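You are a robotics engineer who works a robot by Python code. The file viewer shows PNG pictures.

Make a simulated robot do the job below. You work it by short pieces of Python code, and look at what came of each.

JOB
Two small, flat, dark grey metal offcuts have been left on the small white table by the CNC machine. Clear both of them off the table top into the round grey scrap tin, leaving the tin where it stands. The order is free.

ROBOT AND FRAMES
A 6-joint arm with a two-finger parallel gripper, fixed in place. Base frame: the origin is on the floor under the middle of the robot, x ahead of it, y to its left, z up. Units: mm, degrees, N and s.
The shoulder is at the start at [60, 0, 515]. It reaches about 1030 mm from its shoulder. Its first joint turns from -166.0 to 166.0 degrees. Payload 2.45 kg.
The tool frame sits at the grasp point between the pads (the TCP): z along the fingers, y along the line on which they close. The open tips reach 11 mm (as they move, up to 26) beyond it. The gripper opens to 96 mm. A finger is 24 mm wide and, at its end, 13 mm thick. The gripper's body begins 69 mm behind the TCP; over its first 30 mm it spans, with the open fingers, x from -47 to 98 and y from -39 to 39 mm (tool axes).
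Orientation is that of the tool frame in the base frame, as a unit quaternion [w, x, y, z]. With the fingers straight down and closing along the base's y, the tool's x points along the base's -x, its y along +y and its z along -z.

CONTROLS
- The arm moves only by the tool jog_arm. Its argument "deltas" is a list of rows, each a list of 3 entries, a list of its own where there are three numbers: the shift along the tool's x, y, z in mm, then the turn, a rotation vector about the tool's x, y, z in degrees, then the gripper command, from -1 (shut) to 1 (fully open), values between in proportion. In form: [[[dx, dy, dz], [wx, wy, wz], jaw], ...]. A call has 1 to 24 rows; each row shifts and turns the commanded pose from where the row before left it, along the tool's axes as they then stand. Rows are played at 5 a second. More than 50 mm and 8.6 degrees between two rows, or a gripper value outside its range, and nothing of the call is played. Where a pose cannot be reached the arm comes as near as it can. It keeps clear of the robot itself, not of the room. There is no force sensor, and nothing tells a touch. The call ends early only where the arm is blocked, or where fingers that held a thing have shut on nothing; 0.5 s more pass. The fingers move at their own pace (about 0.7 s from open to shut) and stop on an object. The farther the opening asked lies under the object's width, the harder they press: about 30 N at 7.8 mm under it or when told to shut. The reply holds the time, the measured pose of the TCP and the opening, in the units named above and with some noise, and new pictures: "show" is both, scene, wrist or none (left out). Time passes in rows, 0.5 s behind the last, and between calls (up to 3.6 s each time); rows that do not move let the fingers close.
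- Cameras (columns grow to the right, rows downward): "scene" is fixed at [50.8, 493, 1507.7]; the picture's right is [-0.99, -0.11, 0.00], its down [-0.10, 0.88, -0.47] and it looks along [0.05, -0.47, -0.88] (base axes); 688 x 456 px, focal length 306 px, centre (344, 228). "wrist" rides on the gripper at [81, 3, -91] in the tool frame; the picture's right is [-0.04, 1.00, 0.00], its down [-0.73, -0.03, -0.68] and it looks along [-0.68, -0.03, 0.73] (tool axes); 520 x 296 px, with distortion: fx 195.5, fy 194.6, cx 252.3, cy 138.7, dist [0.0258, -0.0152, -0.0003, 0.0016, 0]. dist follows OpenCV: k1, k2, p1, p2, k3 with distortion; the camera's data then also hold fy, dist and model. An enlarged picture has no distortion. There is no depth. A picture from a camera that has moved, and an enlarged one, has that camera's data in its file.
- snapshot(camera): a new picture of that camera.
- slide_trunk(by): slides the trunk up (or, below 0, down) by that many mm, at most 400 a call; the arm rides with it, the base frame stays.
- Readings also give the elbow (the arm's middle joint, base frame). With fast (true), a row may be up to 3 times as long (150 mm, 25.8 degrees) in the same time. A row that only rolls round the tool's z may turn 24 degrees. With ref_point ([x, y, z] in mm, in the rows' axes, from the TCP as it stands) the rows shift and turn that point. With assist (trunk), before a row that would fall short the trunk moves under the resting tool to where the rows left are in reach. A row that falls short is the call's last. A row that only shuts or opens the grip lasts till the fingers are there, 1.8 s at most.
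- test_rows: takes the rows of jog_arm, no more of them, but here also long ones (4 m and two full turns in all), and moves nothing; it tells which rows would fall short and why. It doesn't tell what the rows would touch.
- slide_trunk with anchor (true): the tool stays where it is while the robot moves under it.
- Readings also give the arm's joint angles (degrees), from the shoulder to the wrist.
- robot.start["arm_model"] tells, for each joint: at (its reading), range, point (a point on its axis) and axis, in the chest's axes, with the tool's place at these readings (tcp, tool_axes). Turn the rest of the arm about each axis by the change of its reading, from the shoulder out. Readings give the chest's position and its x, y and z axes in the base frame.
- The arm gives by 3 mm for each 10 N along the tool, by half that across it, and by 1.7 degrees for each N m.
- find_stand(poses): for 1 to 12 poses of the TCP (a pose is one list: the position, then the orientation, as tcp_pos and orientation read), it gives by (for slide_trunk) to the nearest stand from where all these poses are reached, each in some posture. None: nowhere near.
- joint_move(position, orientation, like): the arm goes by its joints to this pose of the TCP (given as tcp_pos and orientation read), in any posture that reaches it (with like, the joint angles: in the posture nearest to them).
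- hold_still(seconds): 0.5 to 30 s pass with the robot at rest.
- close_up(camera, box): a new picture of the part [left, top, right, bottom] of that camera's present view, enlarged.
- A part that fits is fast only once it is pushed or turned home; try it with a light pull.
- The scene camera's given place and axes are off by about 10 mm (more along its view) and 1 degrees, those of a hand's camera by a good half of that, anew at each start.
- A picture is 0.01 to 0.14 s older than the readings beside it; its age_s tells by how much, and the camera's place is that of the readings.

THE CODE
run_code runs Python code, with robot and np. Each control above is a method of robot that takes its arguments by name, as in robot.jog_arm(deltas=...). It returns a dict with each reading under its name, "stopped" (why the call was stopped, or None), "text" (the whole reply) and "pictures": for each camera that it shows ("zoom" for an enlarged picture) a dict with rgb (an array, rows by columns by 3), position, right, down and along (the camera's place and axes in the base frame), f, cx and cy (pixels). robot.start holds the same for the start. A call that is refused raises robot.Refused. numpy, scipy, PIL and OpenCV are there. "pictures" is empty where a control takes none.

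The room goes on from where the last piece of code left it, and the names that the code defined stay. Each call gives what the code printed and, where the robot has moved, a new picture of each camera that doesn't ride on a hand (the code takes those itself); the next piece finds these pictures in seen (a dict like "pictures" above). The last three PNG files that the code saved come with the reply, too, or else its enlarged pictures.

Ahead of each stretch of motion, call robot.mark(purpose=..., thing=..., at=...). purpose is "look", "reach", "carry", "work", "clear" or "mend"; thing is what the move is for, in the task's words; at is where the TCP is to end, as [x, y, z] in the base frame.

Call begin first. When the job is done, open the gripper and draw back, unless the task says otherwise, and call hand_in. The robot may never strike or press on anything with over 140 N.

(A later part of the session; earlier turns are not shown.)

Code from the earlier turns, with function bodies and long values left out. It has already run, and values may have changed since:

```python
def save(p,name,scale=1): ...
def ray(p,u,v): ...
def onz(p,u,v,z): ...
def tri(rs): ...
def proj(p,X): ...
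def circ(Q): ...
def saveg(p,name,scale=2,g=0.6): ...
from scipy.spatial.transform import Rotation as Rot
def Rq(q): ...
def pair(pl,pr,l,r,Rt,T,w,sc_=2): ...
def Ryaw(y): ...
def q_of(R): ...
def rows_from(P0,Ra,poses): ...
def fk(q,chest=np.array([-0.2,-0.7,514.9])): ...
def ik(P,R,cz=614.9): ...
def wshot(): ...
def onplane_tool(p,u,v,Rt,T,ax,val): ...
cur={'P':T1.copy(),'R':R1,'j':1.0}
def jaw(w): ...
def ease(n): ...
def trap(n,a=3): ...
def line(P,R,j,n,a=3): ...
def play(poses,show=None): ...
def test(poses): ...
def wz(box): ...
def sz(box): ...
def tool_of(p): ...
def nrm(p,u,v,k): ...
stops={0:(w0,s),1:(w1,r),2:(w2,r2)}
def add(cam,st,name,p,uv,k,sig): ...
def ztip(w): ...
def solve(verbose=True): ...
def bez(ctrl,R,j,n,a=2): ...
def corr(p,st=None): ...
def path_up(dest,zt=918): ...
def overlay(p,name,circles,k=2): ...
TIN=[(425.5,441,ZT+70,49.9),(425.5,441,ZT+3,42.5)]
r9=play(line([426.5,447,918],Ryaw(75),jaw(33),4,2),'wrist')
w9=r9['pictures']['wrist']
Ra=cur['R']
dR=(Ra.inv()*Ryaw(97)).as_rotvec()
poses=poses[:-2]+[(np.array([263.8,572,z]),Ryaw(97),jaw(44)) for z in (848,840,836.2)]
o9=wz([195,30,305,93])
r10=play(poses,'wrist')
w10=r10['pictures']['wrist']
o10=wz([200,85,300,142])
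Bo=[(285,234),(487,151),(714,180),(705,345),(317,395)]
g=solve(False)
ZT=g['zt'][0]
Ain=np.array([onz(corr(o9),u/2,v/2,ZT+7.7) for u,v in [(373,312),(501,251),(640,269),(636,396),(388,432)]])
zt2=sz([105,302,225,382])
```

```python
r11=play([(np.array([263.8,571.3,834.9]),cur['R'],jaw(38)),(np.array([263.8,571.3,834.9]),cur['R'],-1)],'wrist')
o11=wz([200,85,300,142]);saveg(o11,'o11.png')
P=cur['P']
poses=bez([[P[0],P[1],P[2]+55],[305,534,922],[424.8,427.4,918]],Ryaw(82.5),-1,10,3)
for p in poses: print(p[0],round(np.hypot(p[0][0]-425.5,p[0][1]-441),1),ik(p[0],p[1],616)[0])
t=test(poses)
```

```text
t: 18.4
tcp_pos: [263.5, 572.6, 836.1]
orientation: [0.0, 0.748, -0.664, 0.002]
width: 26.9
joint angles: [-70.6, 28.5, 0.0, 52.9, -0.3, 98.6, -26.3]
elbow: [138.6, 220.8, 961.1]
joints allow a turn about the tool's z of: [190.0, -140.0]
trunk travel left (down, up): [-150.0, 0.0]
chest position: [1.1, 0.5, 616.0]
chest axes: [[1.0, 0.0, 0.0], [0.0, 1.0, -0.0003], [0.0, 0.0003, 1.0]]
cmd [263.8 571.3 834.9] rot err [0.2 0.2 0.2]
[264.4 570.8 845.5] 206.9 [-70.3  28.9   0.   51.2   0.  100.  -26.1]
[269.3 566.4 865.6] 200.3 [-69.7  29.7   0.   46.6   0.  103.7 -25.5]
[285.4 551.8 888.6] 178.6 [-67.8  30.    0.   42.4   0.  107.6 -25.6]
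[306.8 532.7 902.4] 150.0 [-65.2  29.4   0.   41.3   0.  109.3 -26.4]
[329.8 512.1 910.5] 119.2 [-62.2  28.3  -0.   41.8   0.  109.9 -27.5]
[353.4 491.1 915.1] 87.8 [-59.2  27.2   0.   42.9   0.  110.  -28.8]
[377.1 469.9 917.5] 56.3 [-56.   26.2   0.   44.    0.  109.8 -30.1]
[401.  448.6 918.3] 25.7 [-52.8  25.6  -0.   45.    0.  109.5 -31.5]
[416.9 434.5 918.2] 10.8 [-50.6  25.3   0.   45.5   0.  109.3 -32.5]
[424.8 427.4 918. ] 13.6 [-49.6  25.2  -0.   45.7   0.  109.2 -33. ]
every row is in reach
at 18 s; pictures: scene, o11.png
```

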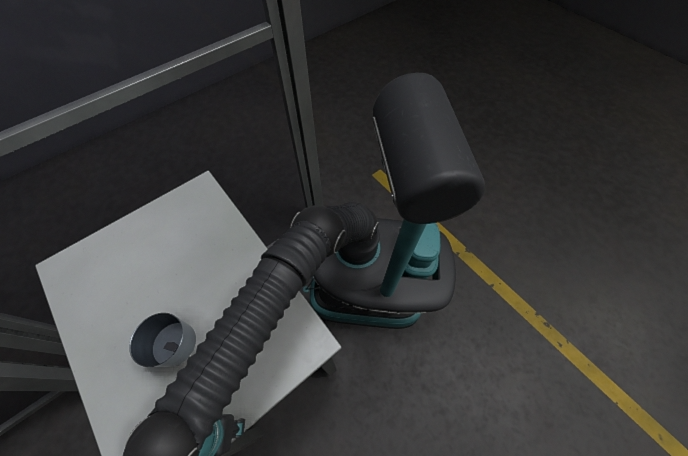

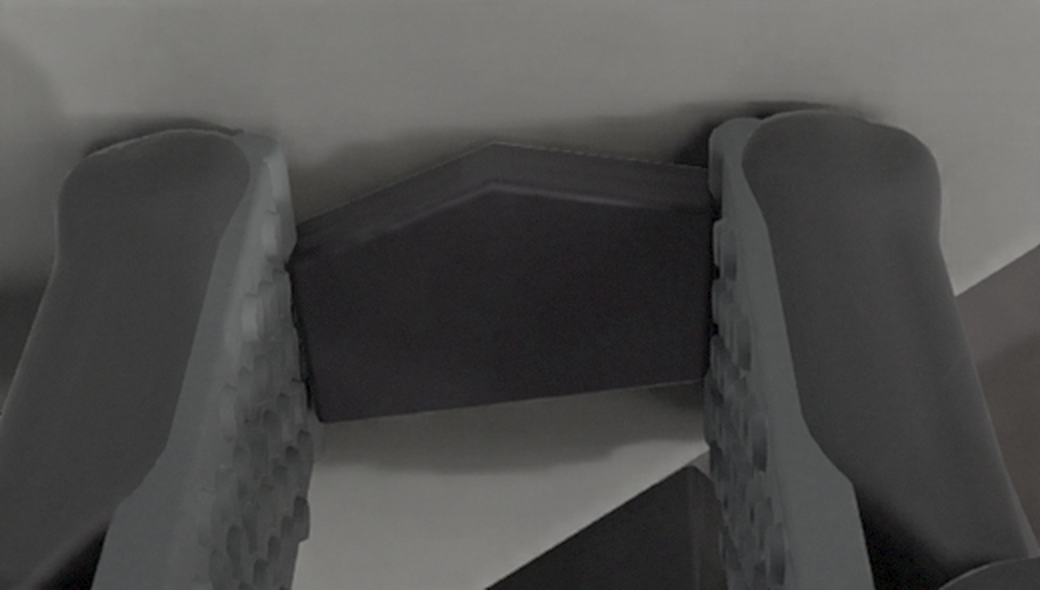

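```python
robot.mark(purpose='carry',thing='second metal offcut into the scrap tin',at=[424.5,428.5,840])
r12=play(poses,'wrist');w12=r12['pictures']['wrist'];overlay(w12,'w12.png',TIN);print(tool_of(w12)[0])
o12=wz([190,45,310,113]);saveg(o12,'o12.png')
```

```text
t: 20.8
tcp_pos: [422.9, 428.4, 919.8]
orientation: [-0.003, -0.659, 0.752, -0.001]
width: 26.9
joint angles: [-49.6, 25.4, 0.0, 45.1, 0.0, 109.9, -32.9]
elbow: [198.3, 161.1, 973.3]
joints allow a turn about the tool's z of: [200.0, -140.0]
trunk travel left (down, up): [-150.0, 0.0]
chest position: [1.1, 0.5, 616.0]
chest axes: [[1.0, 0.0, -0.0001], [0.0, 1.0, -0.0003], [0.0001, 0.0003, 1.0]]
cmd [424.8 427.4 918. ] rot err [-0.1  0.3  0. ]
[423.1 428.1 917.5]
at 21 s; pictures: scene, w12.png, o12.png
```

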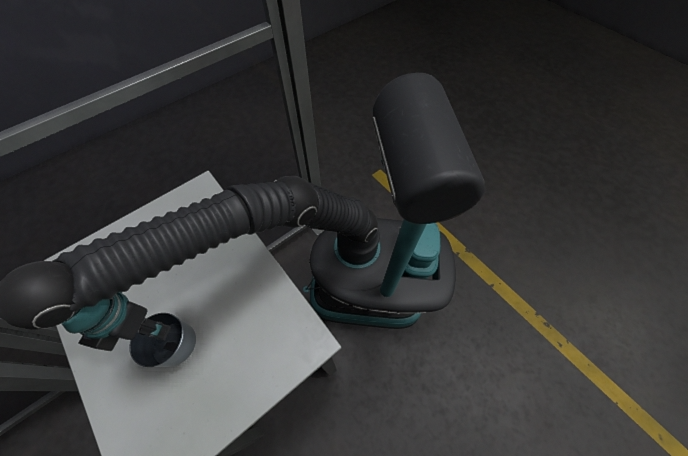

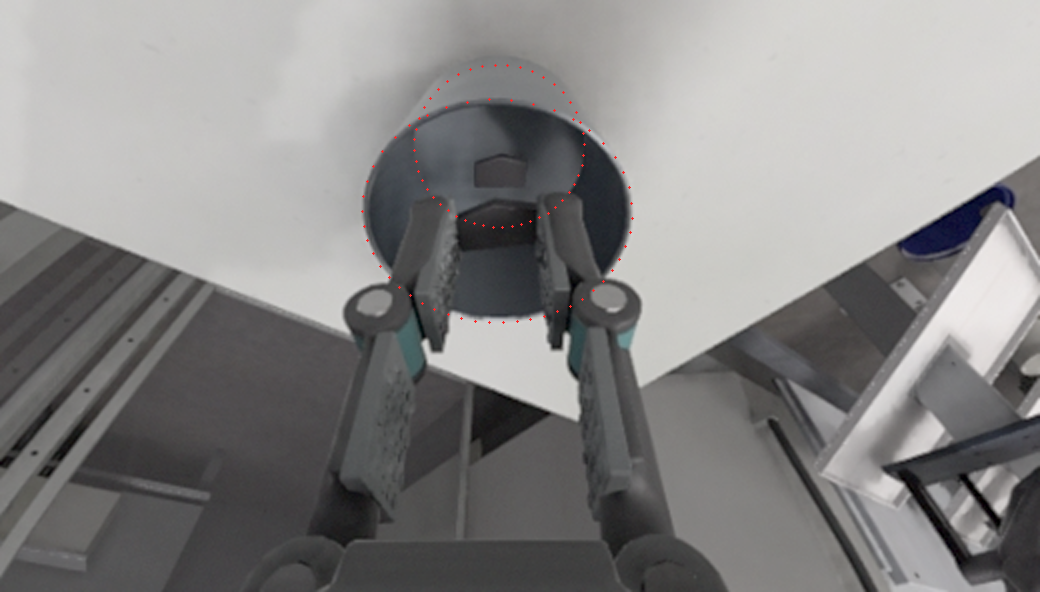

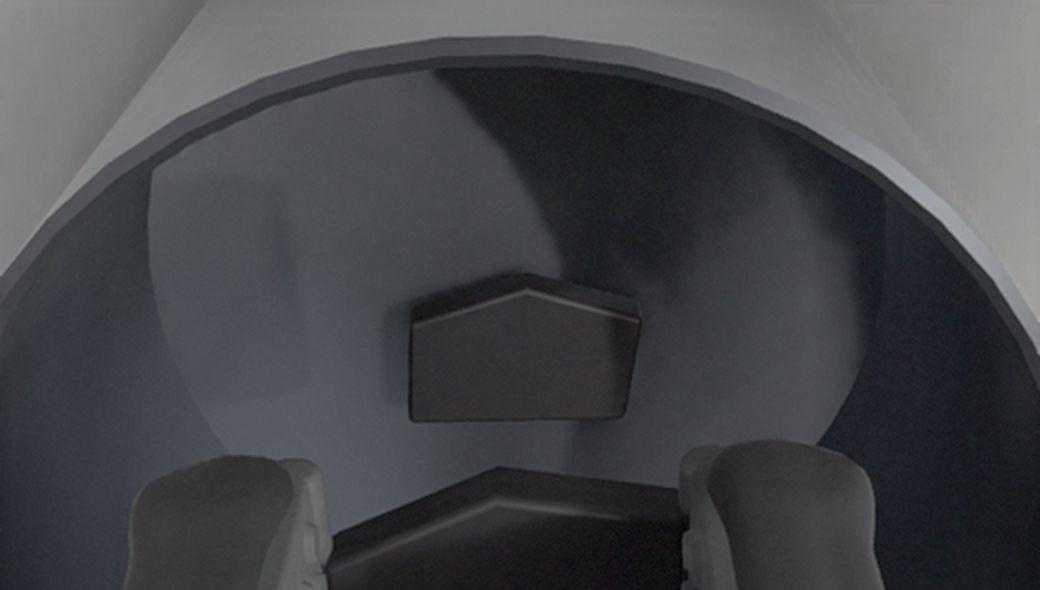

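```python
T,R=tool_of(o12)
for dz in (0,-1.5):
    Ain=np.array([onz(corr(o12),u/2,v/2,ZT+7.7+dz) for u,v in [(412,324),(527,291),(641,320),(624,417),(410,421)]])
    cc=circ(np.array([onz(corr(o12),u/2,v/2,ZT+3+dz) for u,v in [(153,170),(149,260),(172,360),(228,452),(820,440),(865,350),(885,250),(884,200)]]))[0]
    cr=circ(np.array([onz(corr(w12),u/2,v/2,ZT+70+dz) for u,v in [(495,98),(420,118),(375,165),(364,210),(385,266),(500,320),(605,266),(630,212),(612,155),(565,112)]]))[0]
    print(dz,Ryaw(82.5).inv().apply(Ain-T)[:,:2].tolist(),Ryaw(82.5).inv().apply(np.r_[cc[:2],0]-T)[:2],cc[2],Ryaw(82.5).inv().apply(np.r_[cr[:2],0]-T)[:2],cr[2])
```

```text
0 [[-14.523224339210831, -12.484946893534687], [-10.979837916799672, 0.9613238159001434], [-14.998838512121672, 13.96814859367182], [-27.436796320254025, 11.981380047347594], [-27.02391844679324, -13.807169953124765]] [-12.6  -0.3] 42.59827341217272 [-11.8  -0.8] 48.731112436154575
-1.5 [[-15.261801951200825, -12.628340916021335], [-11.689381015201565, 0.9281085555021732], [-15.741313307348275, 14.041511274748224], [-28.281187760164105, 12.038463144015783], [-27.864926764797225, -13.961398273318121]] [-13.3  -0.3] 42.938586350102085 [-12.8  -0.8] 49.33641401660668
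at 21 s; pictures: none, as the robot has not moved
```

```python
r13=play(line([425,428,840],Ryaw(82.5),-1,6,2),'wrist');w13=r13['pictures']['wrist'];overlay(w13,'w13.png',TIN);print(tool_of(w13)[0])
robot.mark(purpose='clear',thing='second metal offcut',at=[425,428,918])
r14=play([(cur['P'],cur['R'],jaw(32))],'wrist');w14=r14['pictures']['wrist'];overlay(w14,'w14.png',TIN)
o14=wz([180,85,320,165]);saveg(o14,'o14.png')
```

```text
t: 22.5
tcp_pos: [422.6, 431.0, 840.9]
orientation: [-0.003, -0.659, 0.752, -0.001]
width: 26.9
joint angles: [-49.8, 20.7, 0.0, 64.5, 0.0, 95.1, -32.7]
elbow: [177.9, 139.8, 989.6]
joints allow a turn about the tool's z of: [200.0, -140.0]
trunk travel left (down, up): [-150.0, 0.0]
chest position: [1.1, 0.5, 616.0]
chest axes: [[1.0, 0.0, 0.0], [0.0, 1.0, -0.0003], [0.0, 0.0003, 1.0]]
cmd [425. 428. 840.] rot err [-0.1  0.3  0. ]
[423.4 430.1 840.9]
t: 23.3
tcp_pos: [423.3, 428.8, 840.0]
orientation: [-0.003, -0.659, 0.752, -0.001]
width: 31.5
joint angles: [-49.7, 20.6, 0.0, 64.6, 0.0, 95.1, -32.8]
elbow: [178.0, 141.9, 989.5]
joints allow a turn about the tool's z of: [200.0, -140.0]
trunk travel left (down, up): [-150.0, 0.0]
chest position: [1.1, 0.5, 616.0]
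chest axes: [[1.0, 0.0, -0.0001], [0.0, 1.0, -0.0003], [0.0001, 0.0003, 1.0]]
cmd [425. 428. 840.] rot err [-0.1  0.3  0. ]
at 23 s; pictures: scene, w13.png, w14.png, o14.png
```

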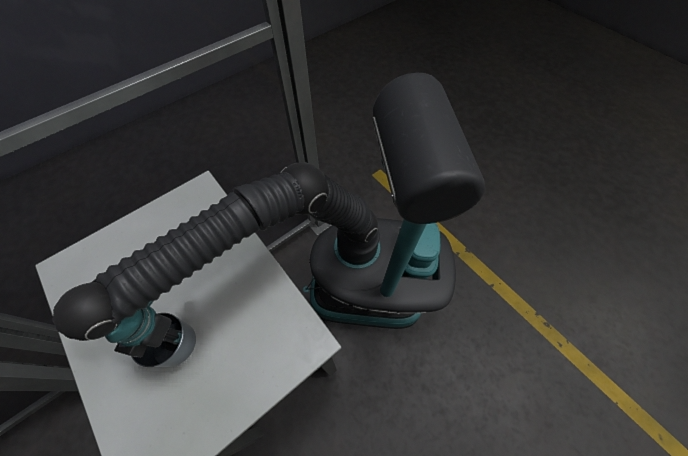

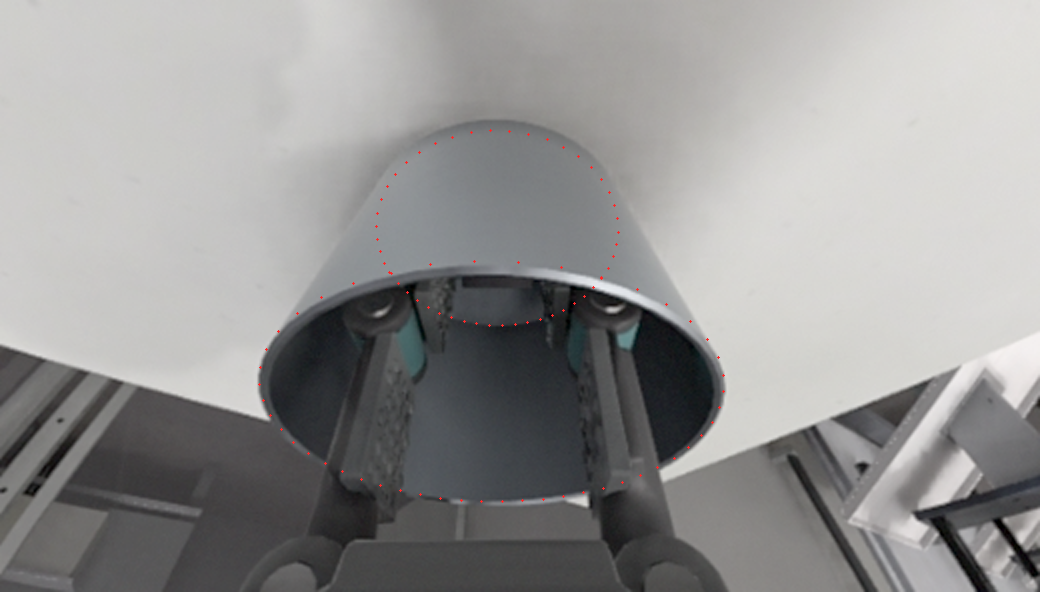

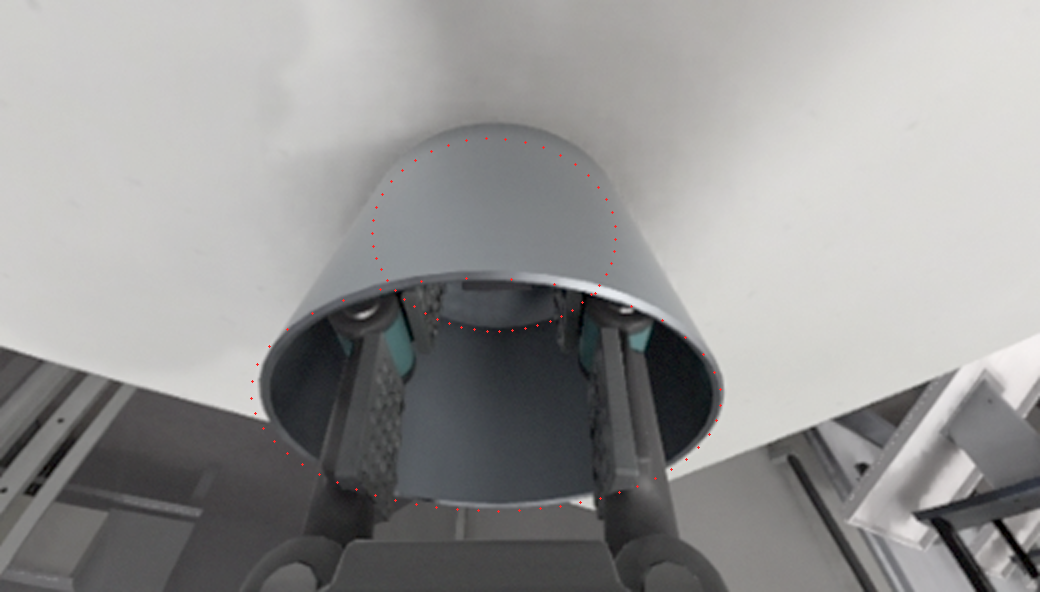

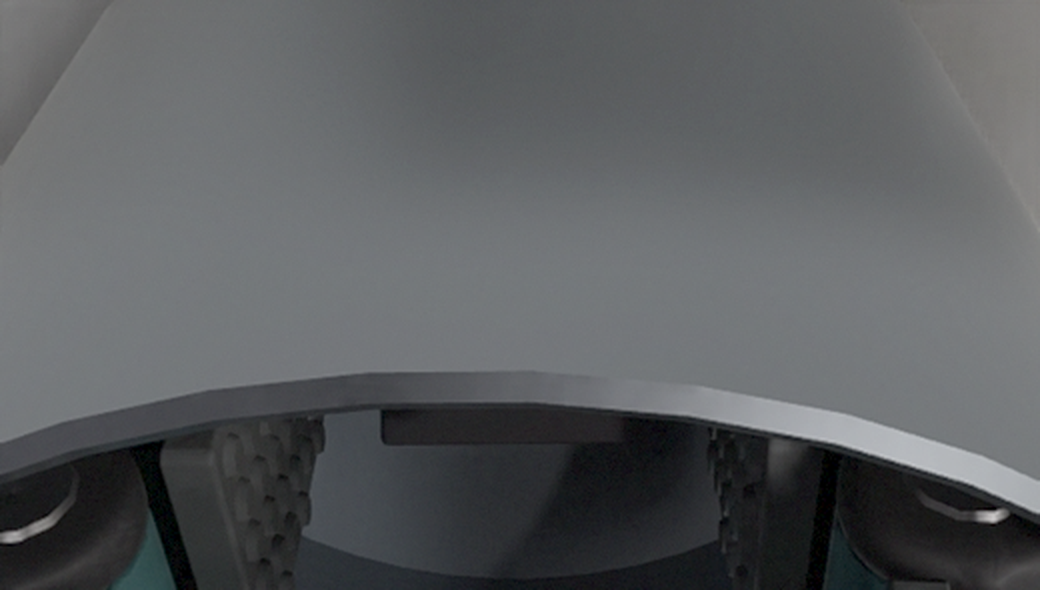

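```python
robot.mark(purpose='clear',thing='scrap tin',at=[355,335,945])
Rr_=Ryaw(82.5)
poses=[(np.array(p,float),Rr_,j) for p,j in [([425.3,429,850],jaw(32)),([425.6,430,872],jaw(32)),([425.6,430,898],jaw(32)),([424,428,922],jaw(32)),([411,411,937],jaw(45)),([390,382,943],jaw(70)),([368,353,945],1),([355,335,945],1)]]
t=test(poses)
if 'every row' in t:
    r15=play(poses,'wrist');w15=r15['pictures']['wrist'];saveg(w15,'w15.png')
    zt3=sz([105,302,225,382]);saveg(zt3,'zt3.png',1,.7)
```

```text
every row is in reach
t: 25.4
tcp_pos: [351.4, 334.8, 943.4]
orientation: [0.001, -0.66, 0.752, -0.001]
width: 95.8
joint angles: [-49.1, 6.2, 0.0, 68.1, -0.1, 105.6, -33.5]
elbow: [116.2, 62.8, 1026.4]
joints allow a turn about the tool's z of: [200.0, -130.0]
trunk travel left (down, up): [-150.0, 0.0]
chest position: [1.2, 0.5, 616.0]
chest axes: [[1.0, 0.0, -0.0001], [0.0, 1.0, -0.0003], [0.0001, 0.0003, 1.0]]
cmd [355. 335. 945.] rot err [ 0.2 -0.  -0. ]
at 25 s; pictures: scene, w15.png, zt3.png
```

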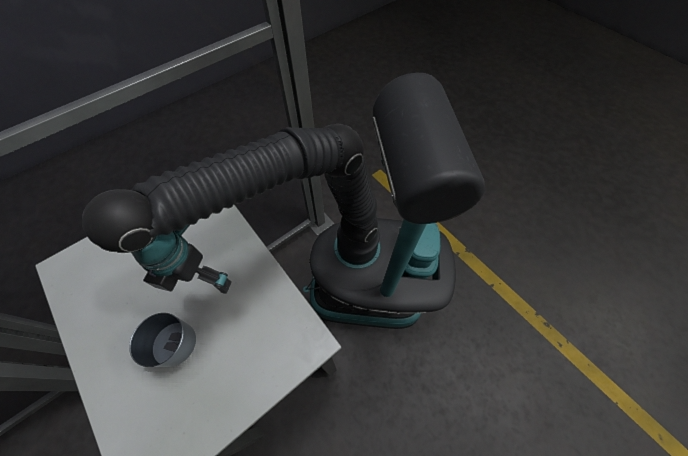

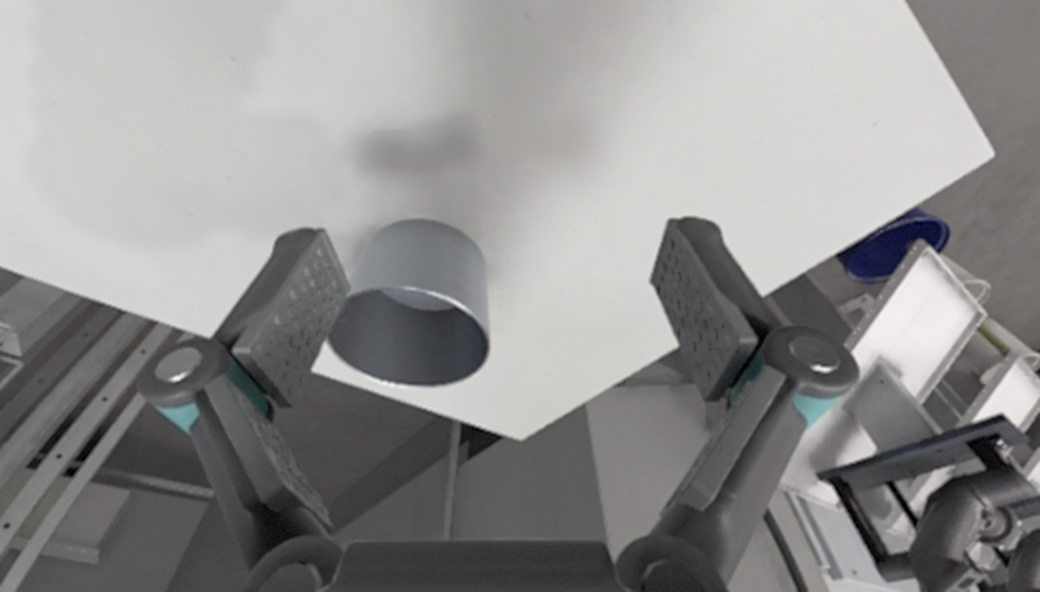

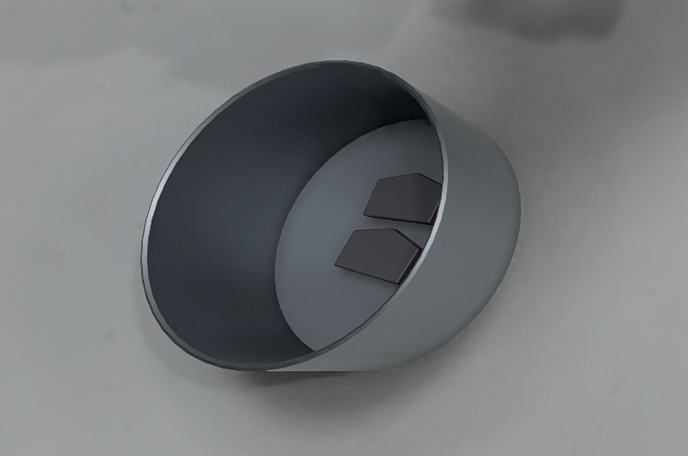

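Request:
hand_in()

```text
Handed in.
```

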